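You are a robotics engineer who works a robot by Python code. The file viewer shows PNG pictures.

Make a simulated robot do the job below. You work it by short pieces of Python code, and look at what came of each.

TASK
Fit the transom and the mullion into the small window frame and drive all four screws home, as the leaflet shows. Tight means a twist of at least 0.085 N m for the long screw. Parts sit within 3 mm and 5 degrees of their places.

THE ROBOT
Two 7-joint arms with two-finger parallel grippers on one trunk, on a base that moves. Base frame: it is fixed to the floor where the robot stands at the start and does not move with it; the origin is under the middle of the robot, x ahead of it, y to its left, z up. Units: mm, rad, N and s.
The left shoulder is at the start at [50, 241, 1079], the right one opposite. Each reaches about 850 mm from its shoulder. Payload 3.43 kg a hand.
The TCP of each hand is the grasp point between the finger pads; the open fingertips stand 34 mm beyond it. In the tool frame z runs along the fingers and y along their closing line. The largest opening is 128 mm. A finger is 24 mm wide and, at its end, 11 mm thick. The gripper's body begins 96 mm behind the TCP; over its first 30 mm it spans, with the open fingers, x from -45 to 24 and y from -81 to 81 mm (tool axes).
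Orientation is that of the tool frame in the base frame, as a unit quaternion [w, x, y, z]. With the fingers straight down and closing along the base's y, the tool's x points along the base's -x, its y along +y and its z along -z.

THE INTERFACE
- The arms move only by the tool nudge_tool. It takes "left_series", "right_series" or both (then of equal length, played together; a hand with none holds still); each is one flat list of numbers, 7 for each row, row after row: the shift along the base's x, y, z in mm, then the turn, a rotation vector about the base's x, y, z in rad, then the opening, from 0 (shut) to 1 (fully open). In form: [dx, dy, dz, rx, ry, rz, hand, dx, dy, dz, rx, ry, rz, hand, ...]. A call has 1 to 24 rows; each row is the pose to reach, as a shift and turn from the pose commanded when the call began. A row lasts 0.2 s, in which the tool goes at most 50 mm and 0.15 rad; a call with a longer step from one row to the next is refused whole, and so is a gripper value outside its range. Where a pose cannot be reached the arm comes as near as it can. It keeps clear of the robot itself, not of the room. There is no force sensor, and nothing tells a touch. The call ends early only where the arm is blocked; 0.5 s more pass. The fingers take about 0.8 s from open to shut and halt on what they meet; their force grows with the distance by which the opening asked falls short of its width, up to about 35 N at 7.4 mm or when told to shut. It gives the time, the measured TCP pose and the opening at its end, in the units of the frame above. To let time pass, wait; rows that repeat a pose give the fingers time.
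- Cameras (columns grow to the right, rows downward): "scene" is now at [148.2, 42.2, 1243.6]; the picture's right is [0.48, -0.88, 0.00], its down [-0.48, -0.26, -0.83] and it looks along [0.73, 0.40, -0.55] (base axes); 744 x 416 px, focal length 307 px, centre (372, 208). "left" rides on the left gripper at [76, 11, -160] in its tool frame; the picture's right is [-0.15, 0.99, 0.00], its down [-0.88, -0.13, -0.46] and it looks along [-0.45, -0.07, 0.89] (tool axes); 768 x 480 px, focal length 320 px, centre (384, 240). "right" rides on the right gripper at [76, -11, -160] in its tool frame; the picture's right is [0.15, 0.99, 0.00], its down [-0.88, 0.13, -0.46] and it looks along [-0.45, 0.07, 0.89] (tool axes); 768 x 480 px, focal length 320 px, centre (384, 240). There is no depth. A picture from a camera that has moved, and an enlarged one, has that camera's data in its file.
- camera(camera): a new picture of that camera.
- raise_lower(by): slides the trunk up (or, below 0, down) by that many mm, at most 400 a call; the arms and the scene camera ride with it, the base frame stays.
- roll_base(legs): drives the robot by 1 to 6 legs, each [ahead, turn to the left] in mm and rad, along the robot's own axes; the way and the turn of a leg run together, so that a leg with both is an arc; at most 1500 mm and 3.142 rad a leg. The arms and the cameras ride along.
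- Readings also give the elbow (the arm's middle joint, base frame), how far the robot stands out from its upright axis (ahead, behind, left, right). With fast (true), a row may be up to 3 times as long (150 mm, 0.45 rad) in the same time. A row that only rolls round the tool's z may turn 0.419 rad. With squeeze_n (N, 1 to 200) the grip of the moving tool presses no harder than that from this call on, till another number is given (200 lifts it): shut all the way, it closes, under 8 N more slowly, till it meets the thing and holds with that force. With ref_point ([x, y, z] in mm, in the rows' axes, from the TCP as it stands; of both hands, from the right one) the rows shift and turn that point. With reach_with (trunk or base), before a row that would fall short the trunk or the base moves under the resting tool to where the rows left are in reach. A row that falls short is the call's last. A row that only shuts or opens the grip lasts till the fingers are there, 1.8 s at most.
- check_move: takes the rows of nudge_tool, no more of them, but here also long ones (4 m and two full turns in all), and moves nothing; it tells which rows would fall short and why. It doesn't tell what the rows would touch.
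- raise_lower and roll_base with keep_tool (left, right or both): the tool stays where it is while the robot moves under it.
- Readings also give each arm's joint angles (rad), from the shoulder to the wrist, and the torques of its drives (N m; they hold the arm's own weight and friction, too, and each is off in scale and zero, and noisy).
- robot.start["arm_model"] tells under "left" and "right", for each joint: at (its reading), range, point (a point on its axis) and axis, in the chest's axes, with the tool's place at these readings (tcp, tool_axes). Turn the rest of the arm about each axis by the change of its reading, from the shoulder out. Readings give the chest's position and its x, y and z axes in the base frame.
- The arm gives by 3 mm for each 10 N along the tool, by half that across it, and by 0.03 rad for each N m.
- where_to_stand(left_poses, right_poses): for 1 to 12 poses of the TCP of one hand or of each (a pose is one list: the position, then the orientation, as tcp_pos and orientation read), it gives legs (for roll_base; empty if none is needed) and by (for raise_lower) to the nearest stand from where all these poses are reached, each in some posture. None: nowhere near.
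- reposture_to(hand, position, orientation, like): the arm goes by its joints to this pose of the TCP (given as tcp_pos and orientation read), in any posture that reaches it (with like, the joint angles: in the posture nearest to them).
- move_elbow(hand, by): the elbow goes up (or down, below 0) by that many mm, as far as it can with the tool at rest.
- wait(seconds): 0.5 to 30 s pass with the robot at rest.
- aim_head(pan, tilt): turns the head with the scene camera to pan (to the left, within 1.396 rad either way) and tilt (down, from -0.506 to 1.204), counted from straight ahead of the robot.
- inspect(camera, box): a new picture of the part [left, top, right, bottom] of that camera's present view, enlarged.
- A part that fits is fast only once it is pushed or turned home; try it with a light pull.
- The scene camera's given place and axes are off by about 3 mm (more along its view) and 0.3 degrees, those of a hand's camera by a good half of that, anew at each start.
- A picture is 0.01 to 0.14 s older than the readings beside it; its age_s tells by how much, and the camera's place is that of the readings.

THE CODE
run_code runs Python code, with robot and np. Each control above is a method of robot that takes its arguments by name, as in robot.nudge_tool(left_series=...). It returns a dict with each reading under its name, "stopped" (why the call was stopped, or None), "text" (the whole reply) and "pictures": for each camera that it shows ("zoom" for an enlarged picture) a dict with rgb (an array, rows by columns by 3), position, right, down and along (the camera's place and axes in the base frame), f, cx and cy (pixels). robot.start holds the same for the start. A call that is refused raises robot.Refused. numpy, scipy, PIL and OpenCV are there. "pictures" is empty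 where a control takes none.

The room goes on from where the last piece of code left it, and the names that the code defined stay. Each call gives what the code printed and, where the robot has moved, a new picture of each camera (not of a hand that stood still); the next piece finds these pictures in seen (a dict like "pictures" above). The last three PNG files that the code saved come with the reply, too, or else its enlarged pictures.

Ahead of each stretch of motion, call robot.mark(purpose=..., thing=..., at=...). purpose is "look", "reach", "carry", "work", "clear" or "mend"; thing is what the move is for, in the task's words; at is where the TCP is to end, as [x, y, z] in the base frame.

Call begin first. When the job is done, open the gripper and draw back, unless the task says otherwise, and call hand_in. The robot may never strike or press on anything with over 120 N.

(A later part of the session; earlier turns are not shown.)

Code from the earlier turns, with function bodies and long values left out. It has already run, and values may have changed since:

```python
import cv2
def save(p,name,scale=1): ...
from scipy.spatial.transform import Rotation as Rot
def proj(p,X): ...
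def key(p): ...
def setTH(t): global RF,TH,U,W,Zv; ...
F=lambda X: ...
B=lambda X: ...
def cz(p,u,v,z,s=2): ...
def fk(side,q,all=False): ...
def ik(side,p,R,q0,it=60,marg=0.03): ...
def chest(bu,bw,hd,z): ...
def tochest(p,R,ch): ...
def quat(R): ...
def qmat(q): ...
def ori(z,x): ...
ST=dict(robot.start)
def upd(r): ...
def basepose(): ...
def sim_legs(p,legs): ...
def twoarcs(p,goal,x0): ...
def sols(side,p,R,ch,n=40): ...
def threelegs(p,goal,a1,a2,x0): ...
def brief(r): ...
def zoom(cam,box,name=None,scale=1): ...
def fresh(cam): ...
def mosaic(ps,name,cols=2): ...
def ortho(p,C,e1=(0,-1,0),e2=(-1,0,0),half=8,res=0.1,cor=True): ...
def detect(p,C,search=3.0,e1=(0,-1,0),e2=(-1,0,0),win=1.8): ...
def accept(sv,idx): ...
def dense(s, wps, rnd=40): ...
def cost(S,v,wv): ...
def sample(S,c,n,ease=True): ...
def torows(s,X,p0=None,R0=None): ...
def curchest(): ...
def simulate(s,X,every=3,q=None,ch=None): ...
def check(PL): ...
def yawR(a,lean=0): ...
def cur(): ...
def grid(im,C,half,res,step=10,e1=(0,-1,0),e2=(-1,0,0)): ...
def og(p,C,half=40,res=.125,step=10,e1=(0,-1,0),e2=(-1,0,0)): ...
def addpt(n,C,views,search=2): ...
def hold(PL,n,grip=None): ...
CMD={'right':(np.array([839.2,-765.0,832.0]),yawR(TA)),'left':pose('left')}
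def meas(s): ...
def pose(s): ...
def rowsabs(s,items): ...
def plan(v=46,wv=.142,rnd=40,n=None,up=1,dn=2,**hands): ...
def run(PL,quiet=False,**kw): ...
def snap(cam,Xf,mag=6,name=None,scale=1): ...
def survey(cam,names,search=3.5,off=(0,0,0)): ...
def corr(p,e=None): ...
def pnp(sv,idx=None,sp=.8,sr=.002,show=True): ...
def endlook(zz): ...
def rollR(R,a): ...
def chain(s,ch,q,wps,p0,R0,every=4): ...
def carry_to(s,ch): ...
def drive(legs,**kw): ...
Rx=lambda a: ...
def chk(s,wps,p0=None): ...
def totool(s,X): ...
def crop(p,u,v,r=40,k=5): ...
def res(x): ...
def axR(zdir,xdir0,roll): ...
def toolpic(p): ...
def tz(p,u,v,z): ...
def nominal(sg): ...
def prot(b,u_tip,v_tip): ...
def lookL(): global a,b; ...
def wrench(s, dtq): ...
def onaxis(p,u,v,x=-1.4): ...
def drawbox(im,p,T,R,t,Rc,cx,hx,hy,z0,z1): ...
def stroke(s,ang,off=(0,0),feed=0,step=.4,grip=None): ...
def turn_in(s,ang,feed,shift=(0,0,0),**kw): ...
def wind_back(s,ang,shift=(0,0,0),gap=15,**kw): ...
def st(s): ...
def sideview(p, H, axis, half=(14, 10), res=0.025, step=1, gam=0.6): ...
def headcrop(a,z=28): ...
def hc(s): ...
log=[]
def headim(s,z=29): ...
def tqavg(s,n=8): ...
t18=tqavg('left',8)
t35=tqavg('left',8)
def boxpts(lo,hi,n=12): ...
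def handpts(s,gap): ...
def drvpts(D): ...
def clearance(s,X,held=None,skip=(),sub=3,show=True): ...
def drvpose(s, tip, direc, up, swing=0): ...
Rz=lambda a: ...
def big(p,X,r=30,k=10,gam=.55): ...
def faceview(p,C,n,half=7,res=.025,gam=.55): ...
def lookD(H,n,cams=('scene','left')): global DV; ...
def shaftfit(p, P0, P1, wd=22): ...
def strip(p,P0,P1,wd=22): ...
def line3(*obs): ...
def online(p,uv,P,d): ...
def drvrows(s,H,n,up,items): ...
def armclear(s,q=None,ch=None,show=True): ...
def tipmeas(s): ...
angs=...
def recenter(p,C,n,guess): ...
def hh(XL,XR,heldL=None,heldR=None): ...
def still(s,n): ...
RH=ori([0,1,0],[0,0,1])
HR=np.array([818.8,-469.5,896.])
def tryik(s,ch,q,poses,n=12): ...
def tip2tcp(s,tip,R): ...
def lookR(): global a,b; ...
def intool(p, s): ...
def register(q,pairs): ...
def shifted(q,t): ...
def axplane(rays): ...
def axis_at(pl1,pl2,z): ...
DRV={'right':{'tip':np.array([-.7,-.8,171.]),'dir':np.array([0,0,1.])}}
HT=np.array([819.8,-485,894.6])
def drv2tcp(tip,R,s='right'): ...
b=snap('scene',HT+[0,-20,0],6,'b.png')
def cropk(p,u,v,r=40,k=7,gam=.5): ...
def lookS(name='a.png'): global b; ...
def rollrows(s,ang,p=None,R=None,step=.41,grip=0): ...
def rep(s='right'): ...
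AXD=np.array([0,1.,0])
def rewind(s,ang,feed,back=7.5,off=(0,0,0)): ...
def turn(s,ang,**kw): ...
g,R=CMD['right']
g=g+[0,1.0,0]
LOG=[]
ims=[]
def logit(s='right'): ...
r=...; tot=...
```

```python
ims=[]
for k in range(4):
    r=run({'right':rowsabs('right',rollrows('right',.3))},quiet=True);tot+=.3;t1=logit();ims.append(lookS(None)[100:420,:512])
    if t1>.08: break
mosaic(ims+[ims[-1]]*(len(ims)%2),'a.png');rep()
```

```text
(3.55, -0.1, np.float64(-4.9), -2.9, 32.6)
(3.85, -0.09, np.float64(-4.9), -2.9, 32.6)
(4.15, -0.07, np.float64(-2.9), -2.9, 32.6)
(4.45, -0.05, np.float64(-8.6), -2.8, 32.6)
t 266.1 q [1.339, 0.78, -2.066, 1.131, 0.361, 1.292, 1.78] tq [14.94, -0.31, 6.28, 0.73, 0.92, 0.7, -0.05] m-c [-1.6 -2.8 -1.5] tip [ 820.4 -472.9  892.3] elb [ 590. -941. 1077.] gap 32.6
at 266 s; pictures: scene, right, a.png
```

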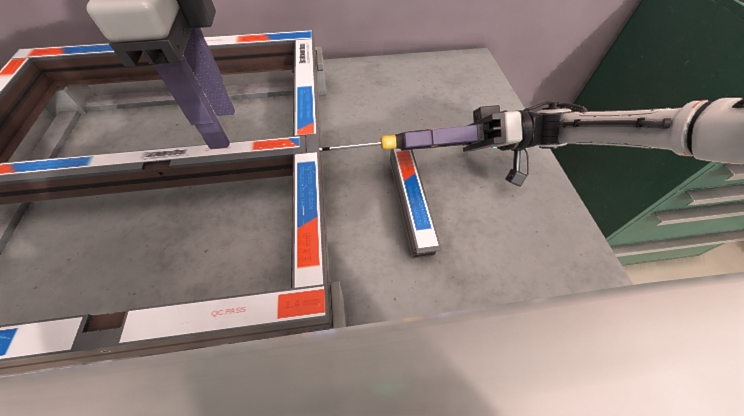

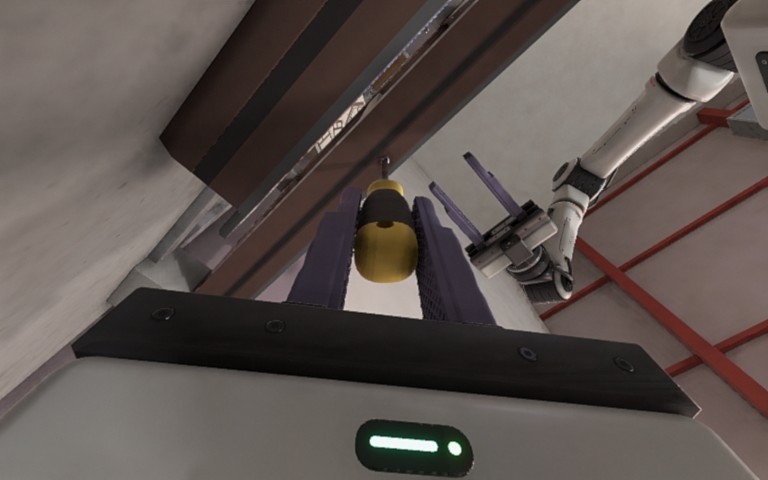

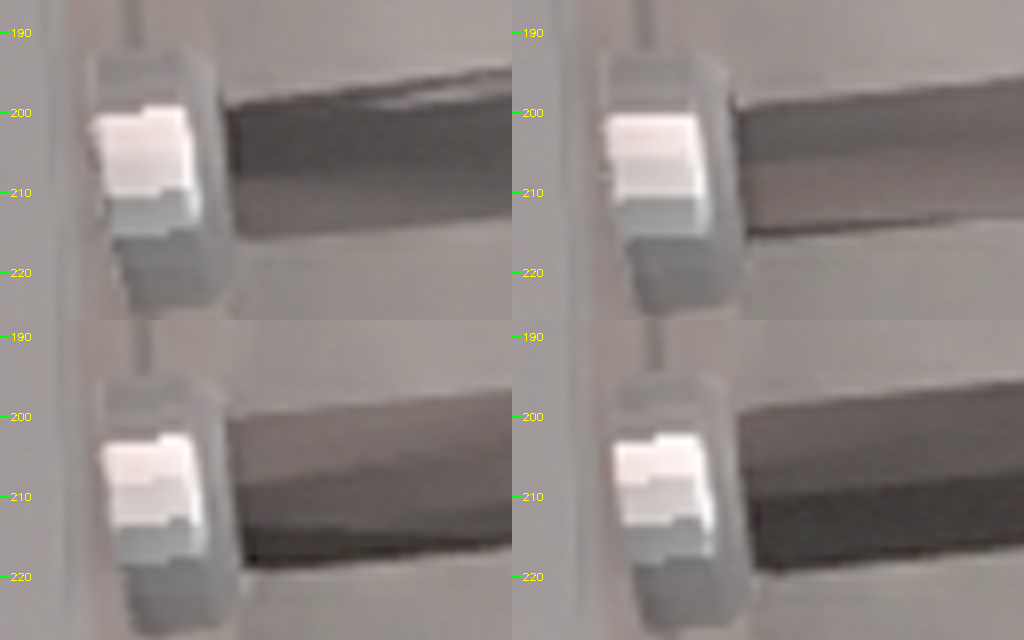

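```python
ims=[]
for k in range(3):
    r=run({'right':rowsabs('right',rollrows('right',.3))},quiet=True);tot+=.3;t1=logit();ims.append(lookS(None)[100:420,:512])
    if t1>.04: break
a=snap('right',HT,6);u_,v_=proj(toolpic(a),DRV['right']['tip'])
ims.append(cropk(a,u_,v_,32,8)[96:416])
mosaic(ims+[ims[-1]]*(len(ims)%2),'a.png');rep()
```

```text
(4.75, 0.0, np.float64(-2.9), -2.4, 32.6)
(5.05, -0.17, np.float64(-5.2), -2.5, 32.6)
(5.35, -0.01, np.float64(-7.2), -2.5, 32.6)
t 267.8 q [1.405, 0.745, -2.206, 1.126, 0.468, 1.319, 2.625] tq [15.35, -0.96, 6.25, 0.59, 0.95, 0.8, -0.01] m-c [-0.4 -2.5  0.5] tip [ 820.7 -472.6  893.6] elb [ 598. -936. 1092.] gap 32.6
at 268 s; pictures: scene, right, a.png
```

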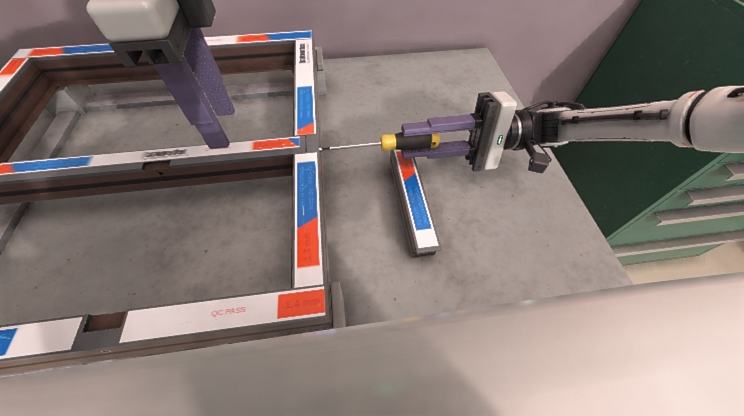

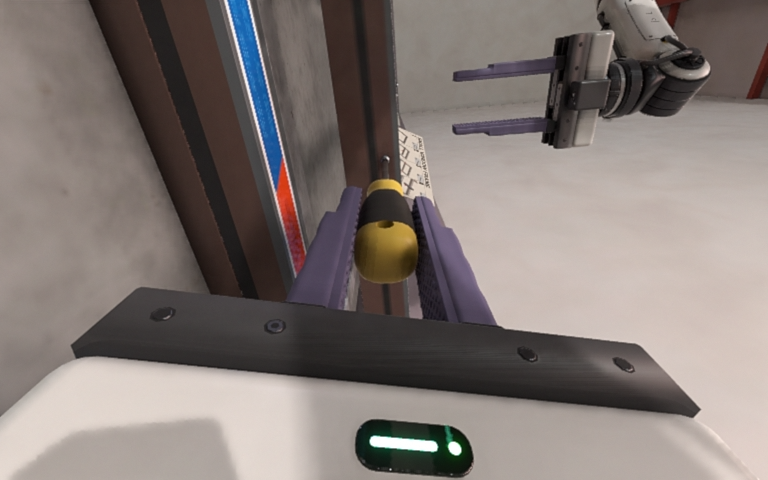

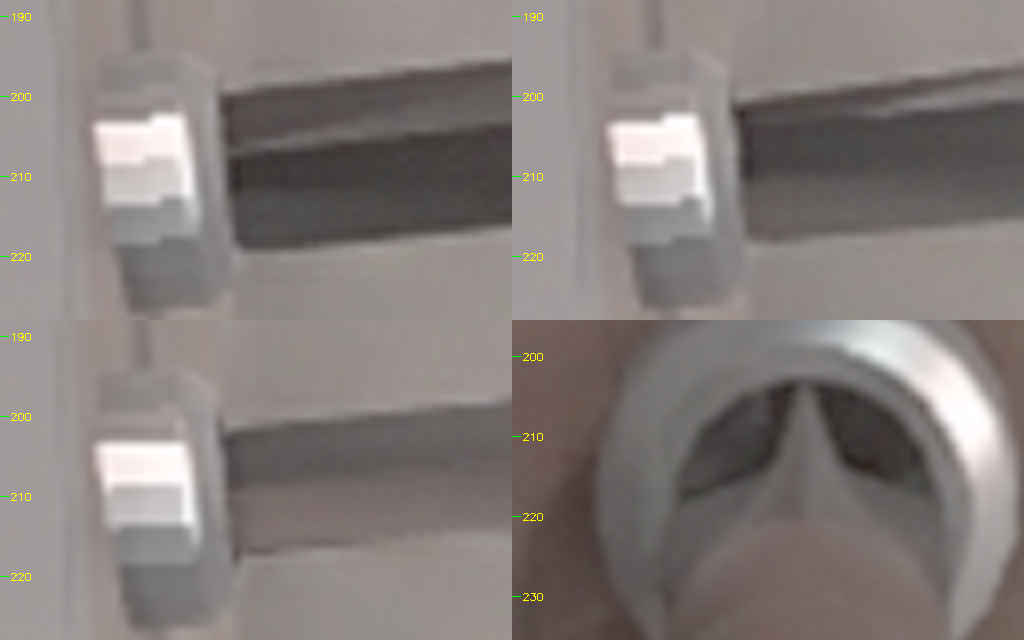

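```python
m=tqavg('right',8)
print(log);print(t18,t35);print(angs)
```

```text
j7 [-0.03, -0.07, -0.06, -0.06, -0.06, -0.09, -0.06, -0.07] mean [14.648, -0.539, 6.448, 0.38, 0.885, 0.72, -0.062] se 0.006
[]
[16.18 -0.16  6.19  3.64  1.75 -0.28 -0.02] [14.35 -0.46  4.45  4.17  1.17  0.25 -0.  ]
(71, 75, 78)
at 272 s; pictures: scene
```

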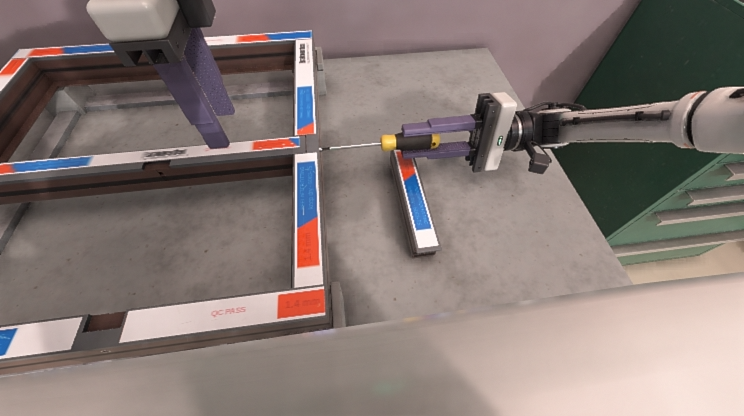

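```python
rewind('right',np.pi+.122,0.0,back=12.5);tot-=.122;ims=[];BS=[]
for k in range(4):
    r=run({'right':rowsabs('right',rollrows('right',.41 if k==0 else .3))},quiet=True);tot+=.41 if k==0 else .3;t1=logit();ims.append(lookS(None)[100:420,:512]);BS.append((tot,b))
    if t1>.04: break
mosaic(ims+[ims[-1]]*(len(ims)%2),'a.png');rep()
```

```text
t 274.7 q [1.073, 0.831, -1.553, 1.131, -0.012, 1.269, -0.363] tq [13.35, -0.84, 6.63, 2.83, 0.99, 0.44, -0.2] m-c [-1.8 -5.6  0.2] tip [ 817.9 -475.7  895.5] elb [ 563. -955. 1032.] gap 32.6
(5.64, -0.11, np.float64(-7.5), -6.1, 32.6)
(5.94, -0.18, np.float64(-4.5), -3.8, 32.6)
(6.24, -0.15, np.float64(-4.2), -3.9, 32.6)
(6.54, -0.06, np.float64(-5.6), -4.1, 32.6)
t 277.4 q [1.204, 0.826, -1.796, 1.145, 0.161, 1.255, 0.845] tq [14.07, 0.53, 6.29, 1.62, 0.85, 0.87, -0.06] m-c [-2.6 -4.1 -0.8] tip [ 819.8 -474.2  893.7] elb [ 573. -953. 1052.] gap 32.6
at 277 s; pictures: scene, right, a.png
```

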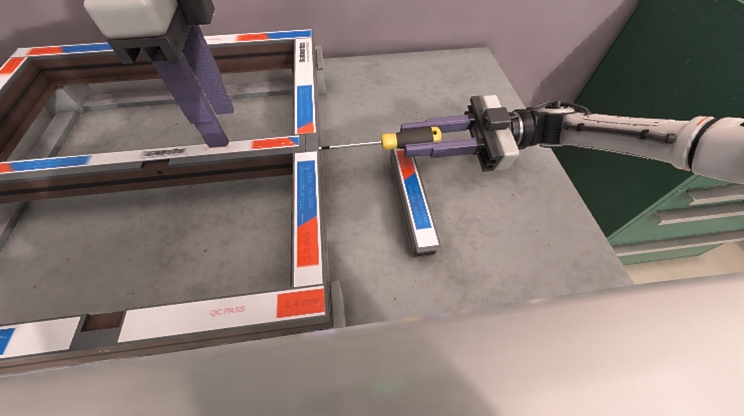

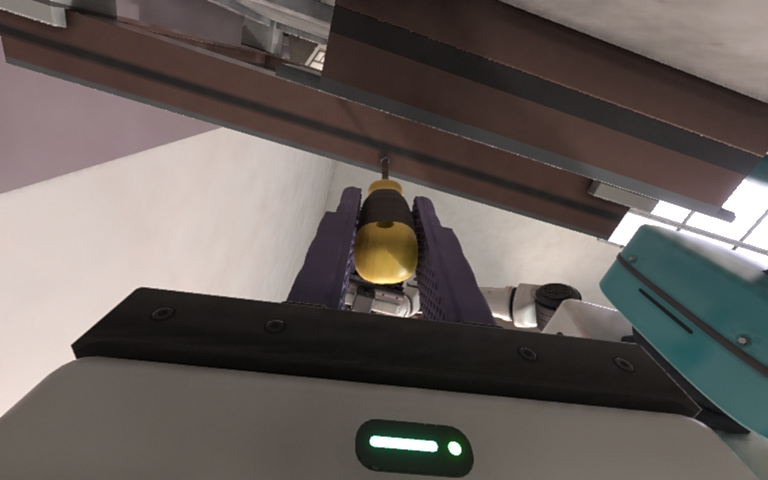

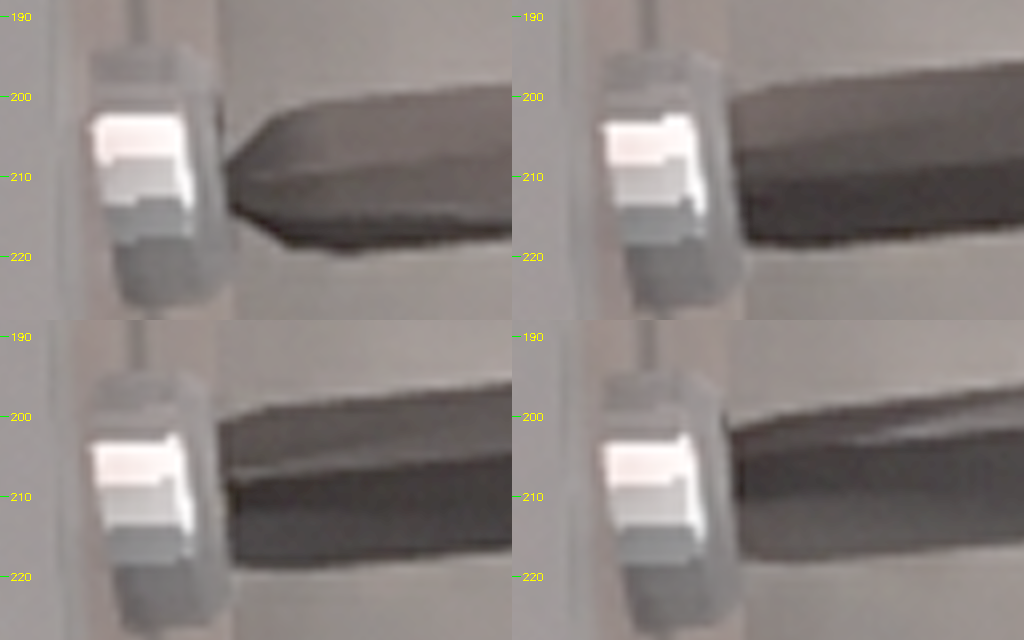

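```python
ims=[];tot=5.35-1.693+1.31
for k,da in enumerate((.25,.3,.3,.3)):
    r=run({'right':rowsabs('right',rollrows('right',da))},quiet=True);tot+=da;t1=logit();ims.append(lookS(None)[100:420,:]);BS.append((tot,b))
    if t1>.04: break
save(np.vstack(ims),'a.png');rep()
```

```text
(5.22, -0.08, np.float64(-7.7), -2.4, 32.6)
(5.52, -0.06, np.float64(-6.8), -2.5, 32.6)
(5.82, 0.02, np.float64(-5.4), -2.6, 32.6)
(6.12, 0.03, np.float64(-1.8), -2.6, 32.6)
t 279.9 q [1.335, 0.785, -2.047, 1.136, 0.346, 1.288, 1.894] tq [15.21, 0.29, 6.44, 0.61, 0.97, 0.73, 0.03] m-c [-2.2 -2.6  0.1] tip [ 819.2 -472.7  894.1] elb [ 587. -946. 1075.] gap 32.6
at 280 s; pictures: scene, right, a.png
```

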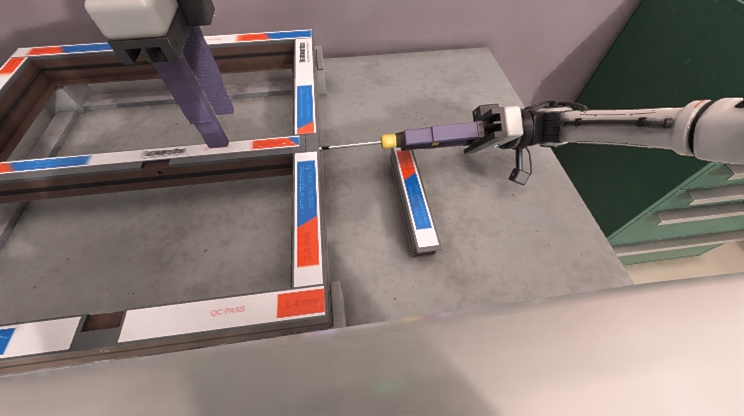

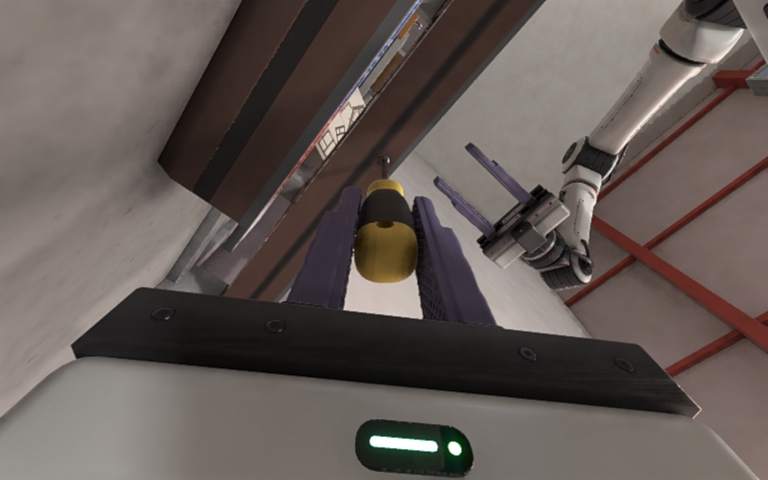

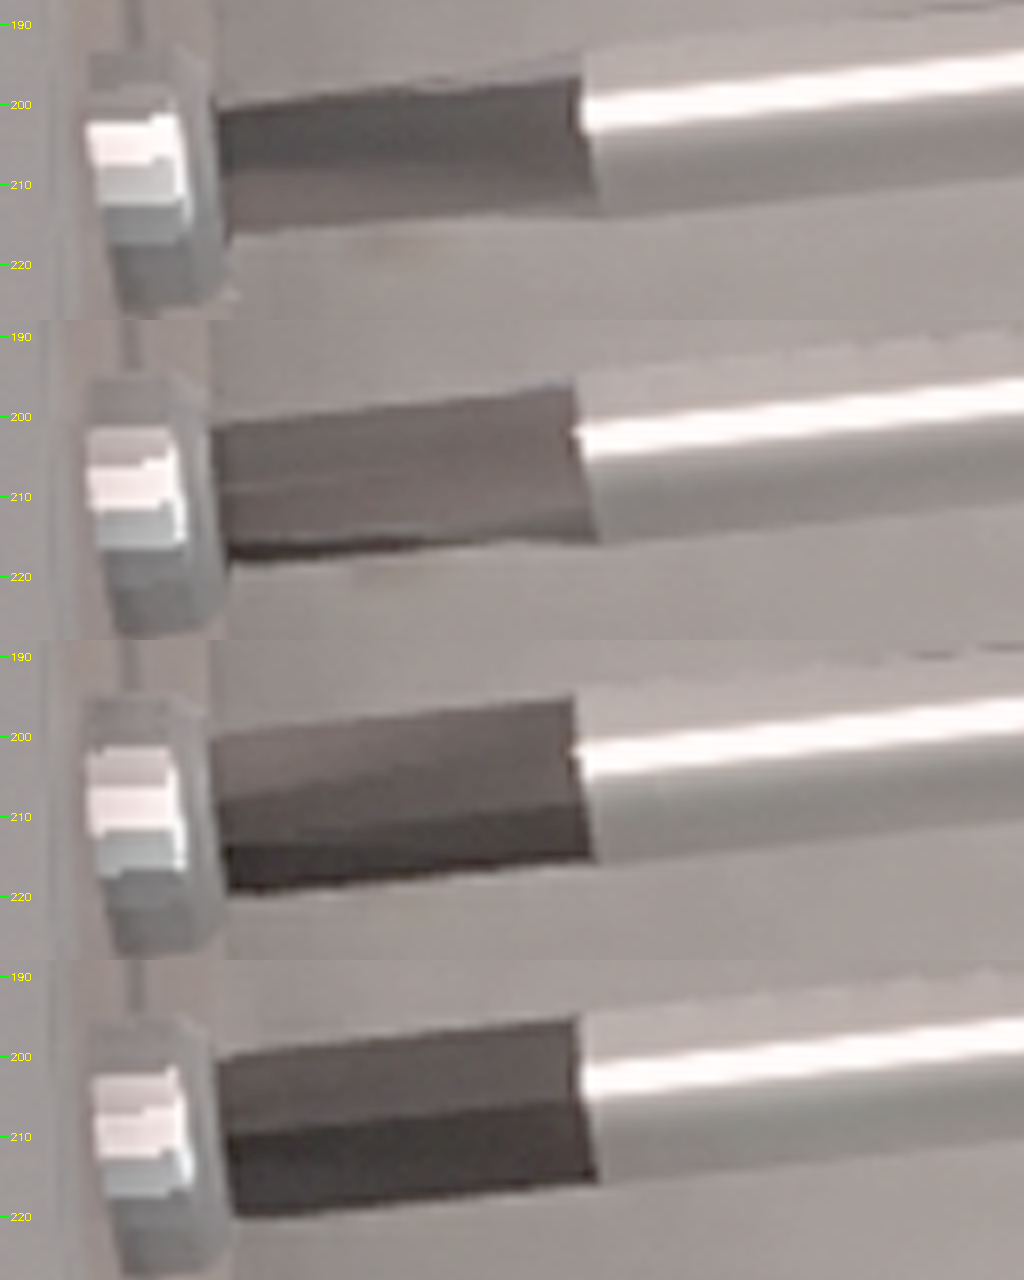

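```python
m=tqavg('right',6)
a=snap('right',HT,6);u_,v_=proj(toolpic(a),DRV['right']['tip']);save(cropk(a,u_,v_,40,10),'a.png')
```

```text
j7 [0.0, -0.04, -0.05, -0.02, -0.01, -0.06] mean [14.532, 0.482, 6.345, 0.595, 0.952, 0.838, -0.03] se 0.01
at 283 s; pictures: scene, a.png
```

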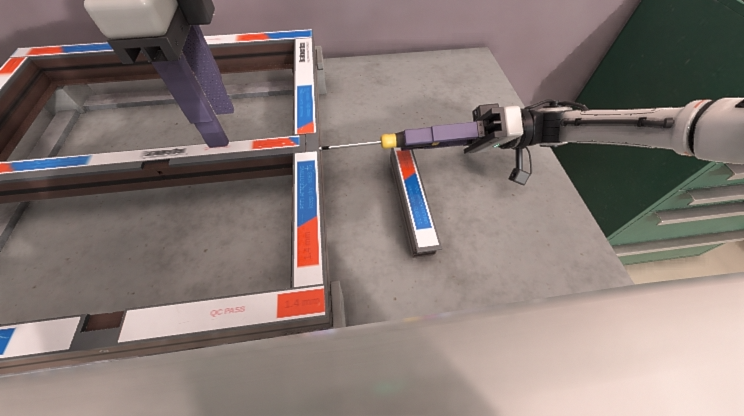

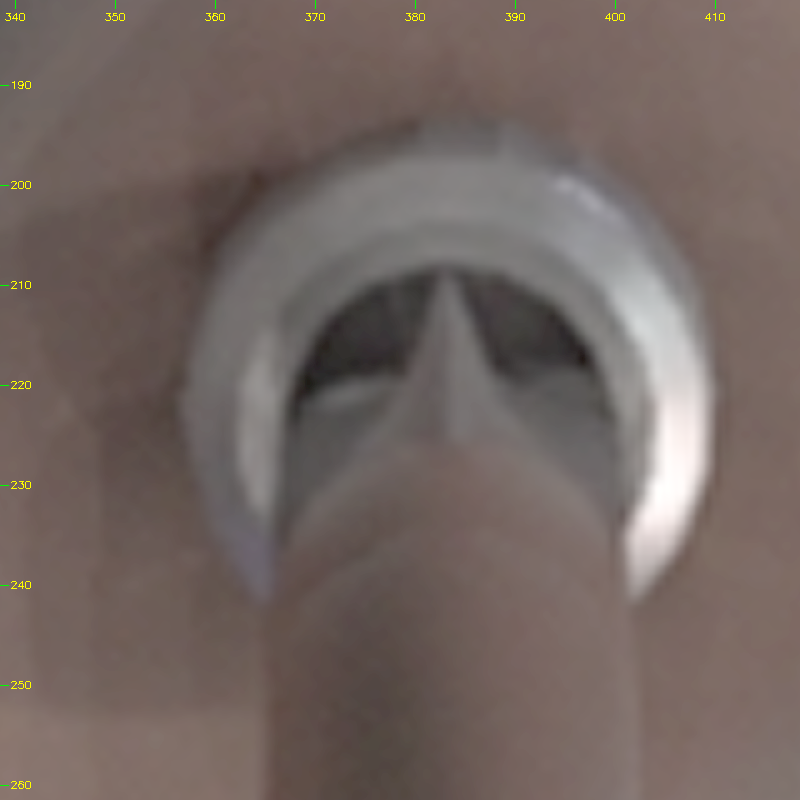

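```python
def gray(p): return np.asarray(p['rgb']).astype(np.float32).mean(2)
def ecc(g0,g1,box,init=(0,0)):
    x0,y0,x1,y1=box;M=np.array([[1,0,x0+init[0]],[0,1,y0+init[1]]],np.float32)
    cc,M=cv2.findTransformECC(g0[y0:y1,x0:x1].copy(),g1,M,cv2.MOTION_TRANSLATION,(3,200,1e-6),None,3);return M[0,2]-x0,M[1,2]-y0,cc
ref=BS[4][1];g0=gray(ref);u0,v0=proj(corr(ref),B(HR));print(u0,v0);u0=int(u0);v0=int(v0)
for tt,p in BS:
    g1=gray(p);i0=proj(corr(p),B(HR))-proj(corr(ref),B(HR))
    dx,dy,cc=ecc(g0,g1,(u0-110,v0-120,u0-12,v0+110),i0)
    w=cv2.warpAffine(g1,np.array([[1,0,dx],[0,1,dy]],np.float32),g1.shape[::-1],flags=cv2.INTER_CUBIC|cv2.WARP_INVERSE_MAP)
    prof=w[v0-5:v0+5,u0-8:u0+75].mean(0);d=np.diff(prof)
    def edge(lo,hi,sg):
        k=lo+np.argmax(sg*d[lo:hi]);ks=np.arange(k-2,k+3);ww=np.maximum(sg*d[ks],0);return (ks*ww).sum()/ww.sum()
    print(round(tt,2),round(dx,2),round(dy,2),round(cc,3),'under',round(edge(2,16,1),2),'top',round(edge(14,32,-1),2),'bit end',round(edge(55,79,1),2))
```

```text
319.94044734594956 211.90706615101215
5.64 -0.68 1.37 0.998 under 5.97 top 17.79 bit end 79.23
5.94 1.81 1.64 0.998 under 15.22 top 17.3 bit end 70.47
6.24 1.91 1.76 0.998 under 15.11 top 17.26 bit end 70.65
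6.54 1.62 1.77 0.998 under 15.0 top 17.33 bit end 70.96
5.22 -0.05 0.02 1.0 under 5.92 top 17.56 bit end 68.26
5.52 -0.36 1.57 0.999 under 5.83 top 17.5 bit end 68.42
5.82 -0.48 1.58 0.999 under 5.81 top 17.55 bit end 68.24
6.12 2.77 2.26 0.998 under 5.53 top 17.22 bit end 67.49
at 283 s; pictures: none, as the robot has not moved
```

```python
ims=[]
def holdtq(s,n=2): return [upd(robot.wait(seconds=0.5))[s+'_joint torques'][6] for i in range(n)]
for k in range(2):
    r=run({'right':rowsabs('right',rollrows('right',.3))},quiet=True);tot+=.3;t1=logit();hq=holdtq('right');print('   hold',hq);ims.append(lookS(None)[100:420,:]);BS.append((tot,b))
    if np.mean(hq)>.06: break
save(np.vstack(ims),'a.png');rep()
```

```text
(6.42, 0.04, np.float64(-5.3), -2.3, 32.6)
   hold [-0.01, -0.02]
(6.72, 0.07, np.float64(-4.2), -2.2, 32.6)
   hold [0.01, 0.01]
t 286.1 q [1.382, 0.764, -2.143, 1.134, 0.415, 1.306, 2.456] tq [14.64, -0.46, 6.41, 0.73, 1.03, 0.86, 0.01] m-c [-2.3 -2.2  0.1] tip [ 818.9 -472.3  893.3] elb [ 596. -940. 1084.] gap 32.6
at 286 s; pictures: scene, right, a.png
```

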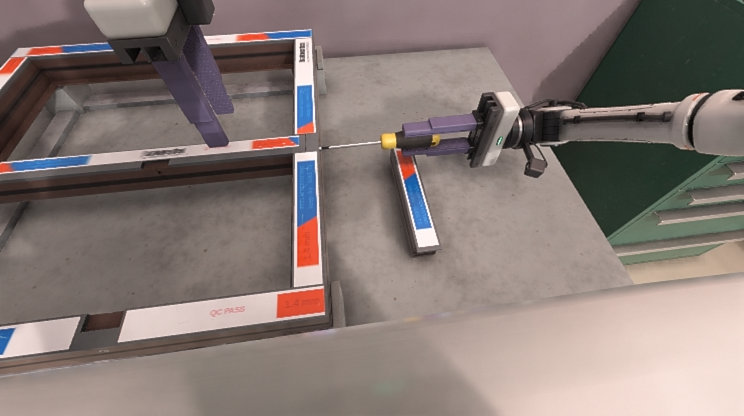

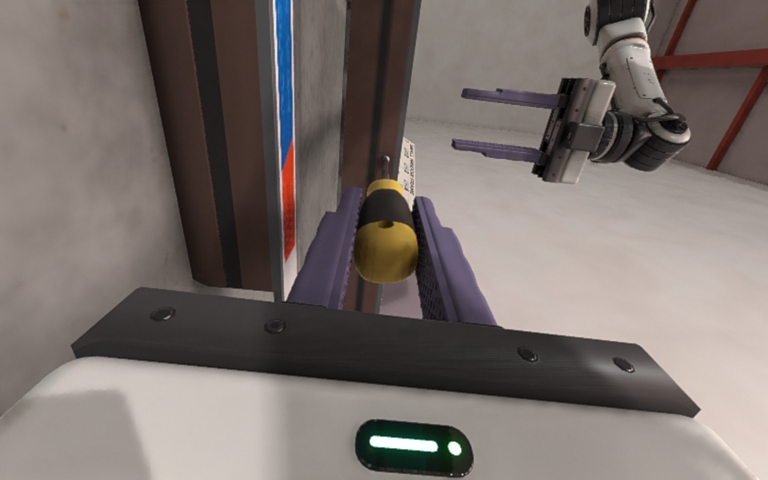

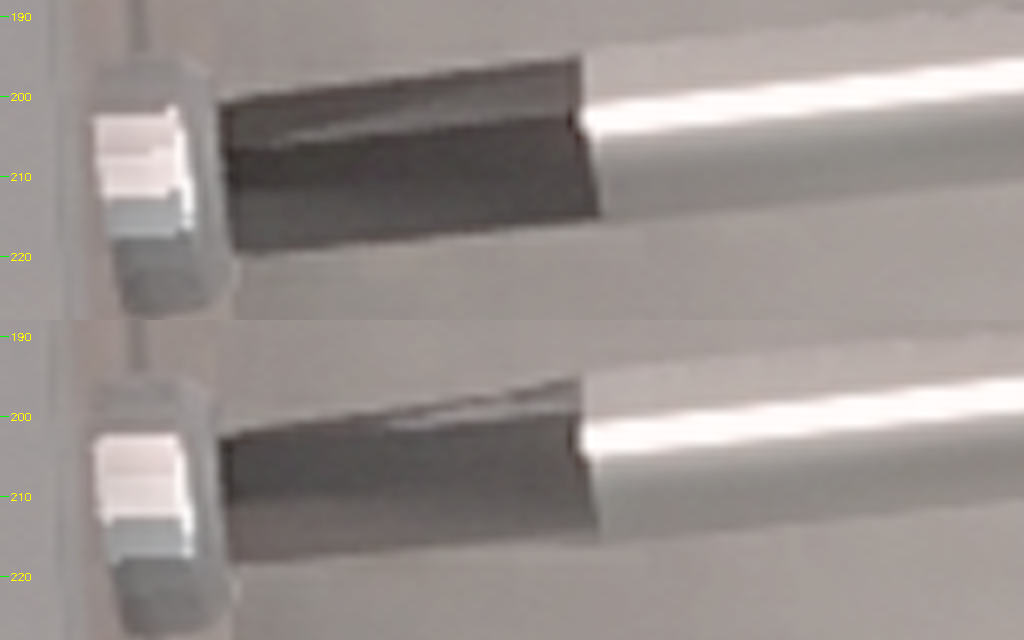

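```python
m1=tqavg('right',5)
r=run({'right':rowsabs('right',rollrows('right',-.09))},quiet=True);print(ST['right_joint torques'][6])
m0=tqavg('right',6);print('held load',round(m1[6]-m0[6],3))
```

```text
j7 [-0.01, 0.0, -0.03, -0.04, -0.04] mean [14.832, -0.396, 6.74, 0.696, 1.026, 0.858, -0.024] se 0.008
-0.13
  j7 [-0.14, -0.11, -0.11, -0.08, -0.08, -0.09] mean [14.802, -0.638, 6.762, 0.748, 0.96, 0.99, -0.102] se 0.009
held load 0.078
at 292 s; pictures: scene, right
```

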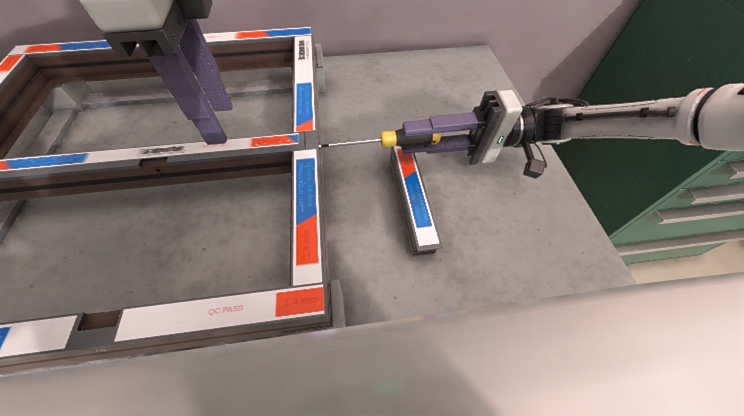

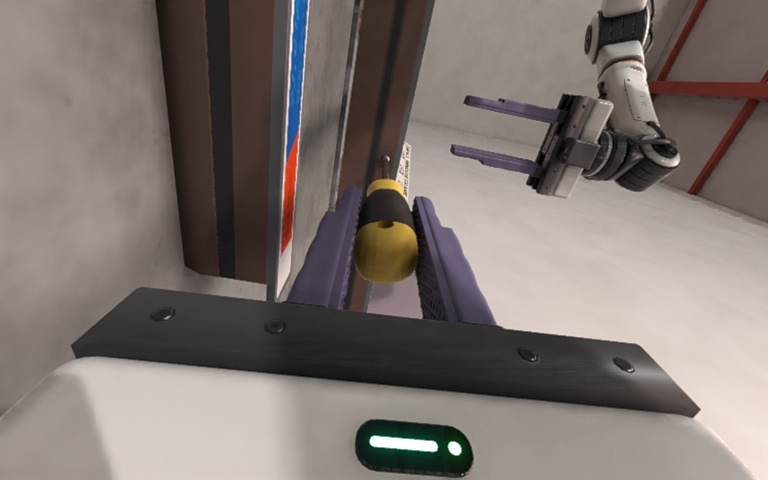

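```python
g,R=CMD['right'];Rb=rollR(R,-(np.pi/2+.03));tipc=np.array([820.4,0,893.9])
want=tipc-F(Rb@DRV['right']['tip']);off=np.array([want[0]-g[0],0,want[2]-g[2]]);print(off)
rewind('right',np.pi/2+.03,0.0,back=12.5,off=off);tot=6.72-.122
ims=[lookS(None)[100:420,:]]
GA=[]
def gauge():
    return zoom('right',[322,190,450,270])
GA.append((0,gauge()))
for da in(.41,.3,.3):
    r=run({'right':rowsabs('right',rollrows('right',da))},quiet=True);tot+=da;t1=logit();ga=gauge();hq=holdtq('right');print('   hold',hq);GA.append((tot,ga,gauge()));ims.append(lookS(None)[100:420,:]);BS.append((tot,b))
    if np.mean(hq)>.08: break
save(np.vstack(ims),'a.png');rep();save(GA[-1][1],'b.png')
```

```text
[-1.54  0.   -1.46]
t 294.2 q [1.253, 0.826, -1.873, 1.155, 0.213, 1.264, 0.878] tq [14.5, -0.86, 7.16, 1.57, 1.09, 0.5, -0.06] m-c [-2.2 -5.7  0.4] tip [ 818.2 -475.8  893.6] elb [ 575. -954. 1058.] gap 32.6
(7.01, -0.11, np.float64(-5.7), -3.9, 32.6)
   hold [-0.11, -0.1]
(7.31, -0.05, np.float64(-1.4), -2.9, 32.6)
   hold [-0.08, -0.12]
(7.61, -0.04, np.float64(-9.6), -4.5, 32.6)
   hold [-0.1, -0.1]
t 299.1 q [1.358, 0.794, -2.079, 1.161, 0.374, 1.281, 1.796] tq [14.48, -0.2, 6.54, 1.1, 0.83, 0.81, -0.1] m-c [-2.3 -3.4 -0.7] tip [ 819.5 -473.5  893. ] elb [ 585. -946. 1077.] gap 32.6
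at 299 s; pictures: scene, right, a.png, b.png
```

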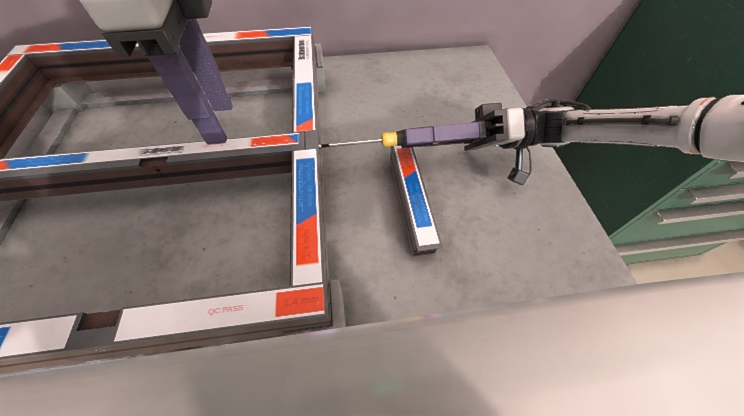

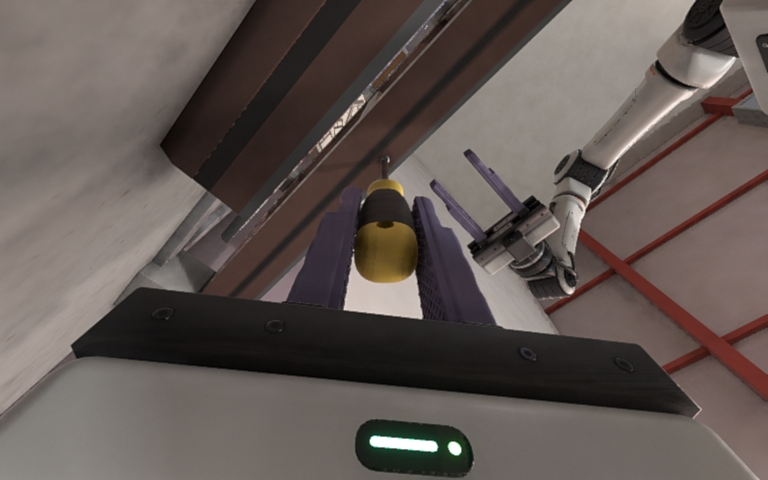

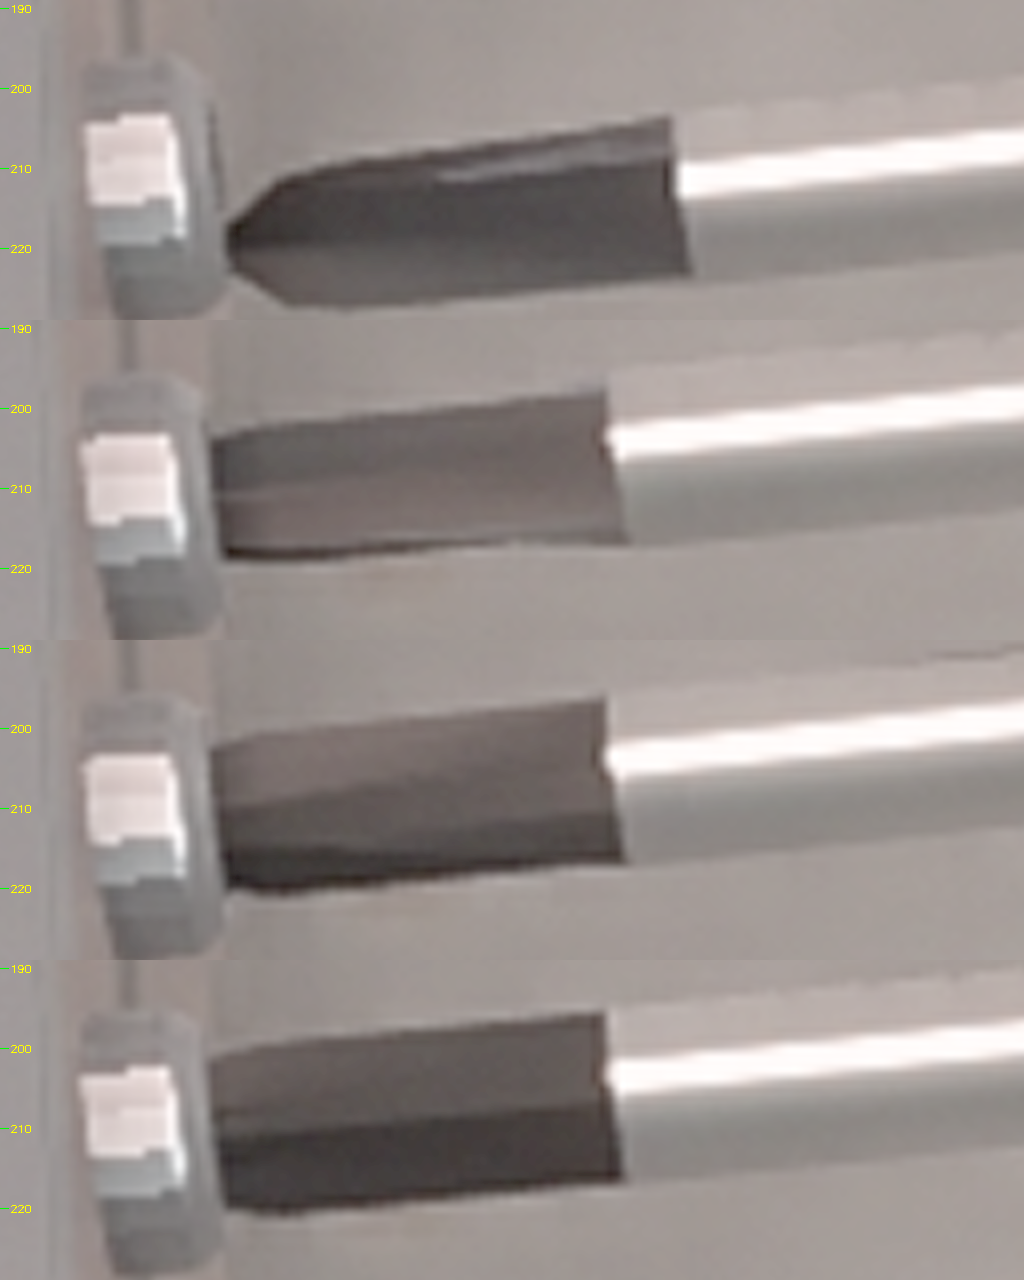

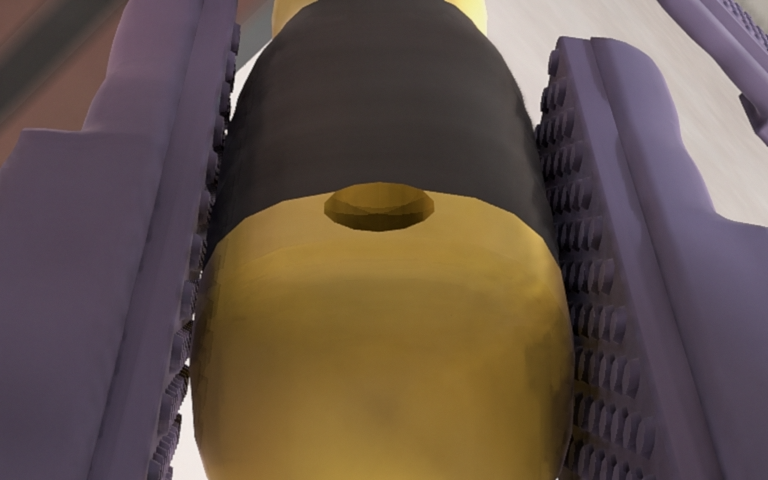

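```python
tot=6.72-1.693+1.01;ims=[]
r=run({'right':rowsabs('right',rollrows('right',.55,step=.3))},quiet=True);tot+=.55;logit();ims.append(lookS(None)[100:420,:])
r=run({'right':rowsabs('right',rollrows('right',.6,step=.3))},quiet=True);tot+=.6;logit();ga=gauge();hq=holdtq('right',3);print('   hold',hq);GA.append((tot,ga,gauge()));ims.append(lookS(None)[100:420,:])
save(np.vstack(ims),'a.png');rep()
g0=gray(GA[0][1])
for e in GA[1:]: print(round(e[0],2),[np.round(ecc(g0,gray(p),(310,170,450,240))[:2],2).tolist() for p in e[1:]])
```

```text
(6.59, -0.09, np.float64(-4.1), -2.4, 32.6)
(7.19, 0.08, np.float64(-13.8), -2.6, 32.6)
   hold [0.11, 0.05, 0.03]
t 302.1 q [1.459, 0.744, -2.288, 1.166, 0.534, 1.318, 2.854] tq [14.22, -0.65, 5.96, 0.54, 0.67, 0.8, 0.03] m-c [-0.3 -2.6  0.5] tip [ 820.8 -472.7  893. ] elb [ 600. -939. 1094.] gap 32.6
7.01 [[-0.14000000059604645, 0.009999999776482582], [-0.10999999940395355, -0.029999999329447746]]
7.31 [[-0.2800000011920929, 0.029999999329447746], [-0.23999999463558197, 0.009999999776482582]]
7.61 [[-0.20000000298023224, 0.07999999821186066], [-0.25, 0.09000000357627869]]
7.19 [[0.949999988079071, 0.10000000149011612], [0.8999999761581421, 0.15000000596046448]]
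at 302 s; pictures: scene, right, a.png
```

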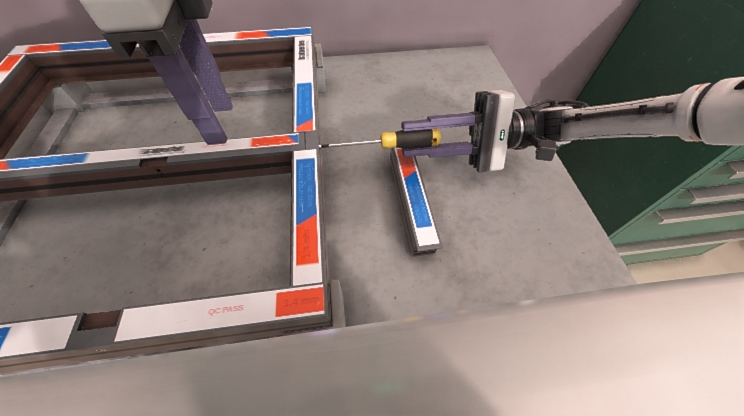

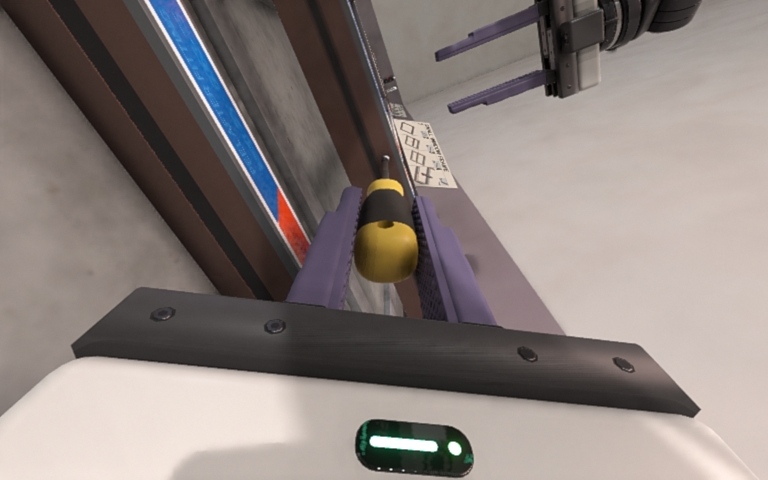

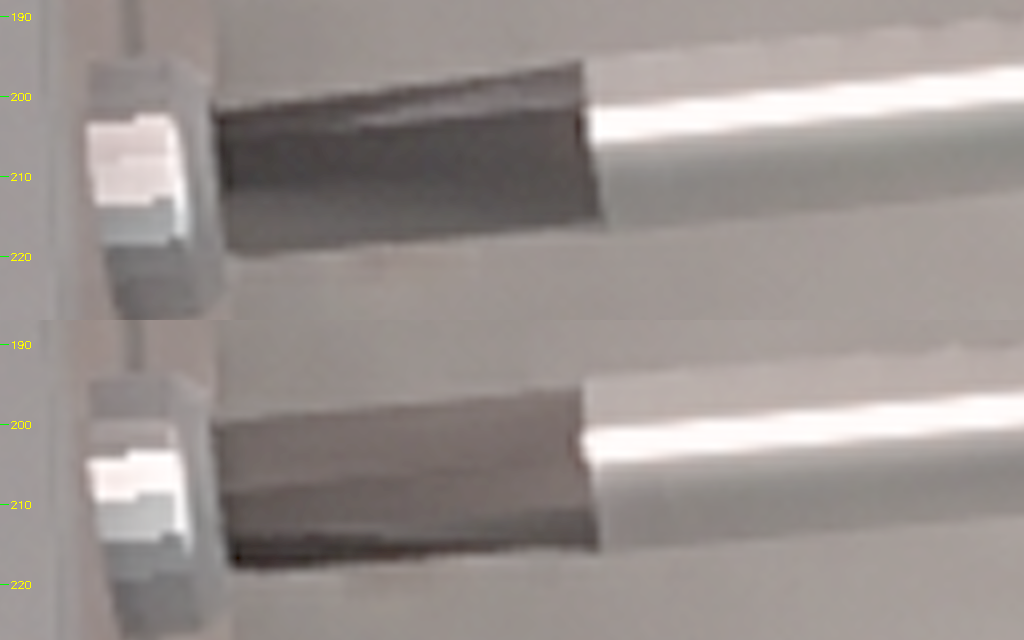

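```python
R90=rollR(RH,np.pi/2);g,R=CMD['right']
back=Rot.from_matrix(R.T@R90).as_rotvec()[2];back=back if back<-1 else back-2*np.pi
if back>-2.9: back-=2*np.pi
print('unwind',back)
HO=np.array([784,-405.5,997.5])
robot.mark(purpose='carry',thing='screwdriver',at=B(HO).tolist())
gb=g+[0,-22,0]
X0=rowsabs('right',[(g+[0,-9,0],rollR(R,-.03),0),(gb,rollR(R,-.06),0)]+rollrows('right',back+.06,gb,rollR(R,-.06)))
old=CMD['right'];CMD['right']=(gb,rollR(R,back))
PL=plan(right=[((800,-630,975),R90,0),(HO+[0,-140,0],R90,0),(HO,R90,0)],v=38,rnd=30,dn=3)
CMD['right']=old
X=np.vstack([X0,PL['right']]);PL={'right':X};print(len(X))
clearance('right',X,held=drvpts(DRV['right']));hh(still('left',len(X)),X);simulate('right',X,every=4);check(PL)
```

```text
unwind -3.649814692820414
22
right clearance {('hand', 'mullion'): (18.8, 0), ('held', 'transom'): (20.1, 0), ('held', 'right'): (0.6, 0), ('hand', 'table'): (6.8, 6)}
hand-hand (16.1, 21)
3 [ 820. -663.  893.] [ 1.38  0.79 -2.13  1.11  0.4   1.35  2.09] 0.0 elb [ 589. -948. 1079.]
7 [ 820. -663.  893.] [ 1.22  0.84 -1.82  1.11  0.17  1.31  0.61] 0.0 elb [ 571. -957. 1053.]
11 [ 816. -657.  909.] [ 1.11  0.88 -1.58  1.19  0.01  1.26 -0.47] 0.0 elb [ 555. -967. 1040.]
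15 [ 787. -562.  993.] [ 1.24  0.93 -1.56  1.61 -0.    0.87 -0.32] 0.0 elb [ 557. -976. 1069.]
19 [ 784. -432.  998.] [ 1.25  0.64 -1.56  1.63 -0.01  0.58 -0.31] 0.0 elb [ 612. -908. 1052.]
21 [ 784. -406.  998.] [ 1.25  0.57 -1.56  1.6  -0.01  0.53 -0.31] 0.0 elb [ 623. -890. 1049.]
every row is in reach
at 302 s; pictures: scene
```

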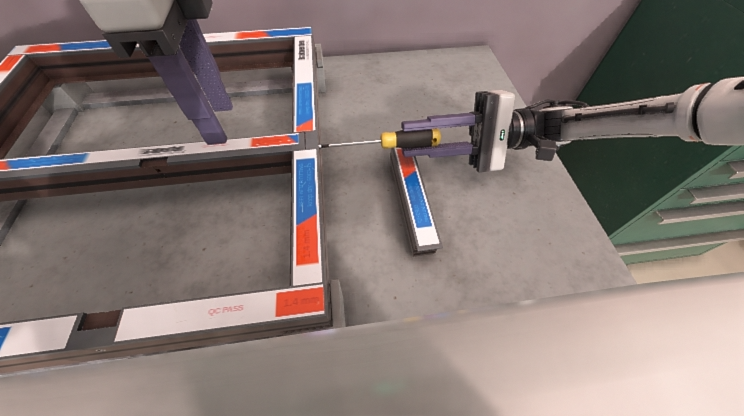

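```python
r=run(PL)
a=snap('left',HO+[0,60,0],2.5,'a.png');b=snap('scene',HO+[0,50,0],4,'b.png');c=snap('scene',HR,6,'c.png')
```

```text
t 306.9 stopped None base [ 310.96 -500.49    0.01] chest z 1133.5 out [571.0, 280.0, 451.0, 455.0]
left tcp [ 781.89 -353.18 1022.2 ] z [0.002, 0.001, -1.0] x [-0.005, 1.0, 0.001] gap 51.8 elb [ 594.49 -117.3  1276.4 ]
   q [2.138, 0.527, -1.96, 1.618, -1.091, 1.477, 2.539] tq [12.47, 0.3, 5.27, -2.43, 0.05, 0.0, -0.02]
right tcp [ 782.87 -406.06  997.1 ] z [-0.001, 1.0, 0.0] x [1.0, 0.001, -0.003] gap 32.6 elb [ 620.89 -889.15 1040.7 ]
   q [1.222, 0.576, -1.522, 1.611, -0.075, 0.531, -0.255] tq [14.02, 1.04, 8.14, 2.07, 0.57, 0.43, -0.14]
  > right joints allow a turn about the tool's z of: [4.014, -3.491]
right meas-cmd [-1.13 -0.56 -0.4 ] [0.4  2.8  0.91]
at 307 s; pictures: scene, right, a.png, b.png, c.png
```

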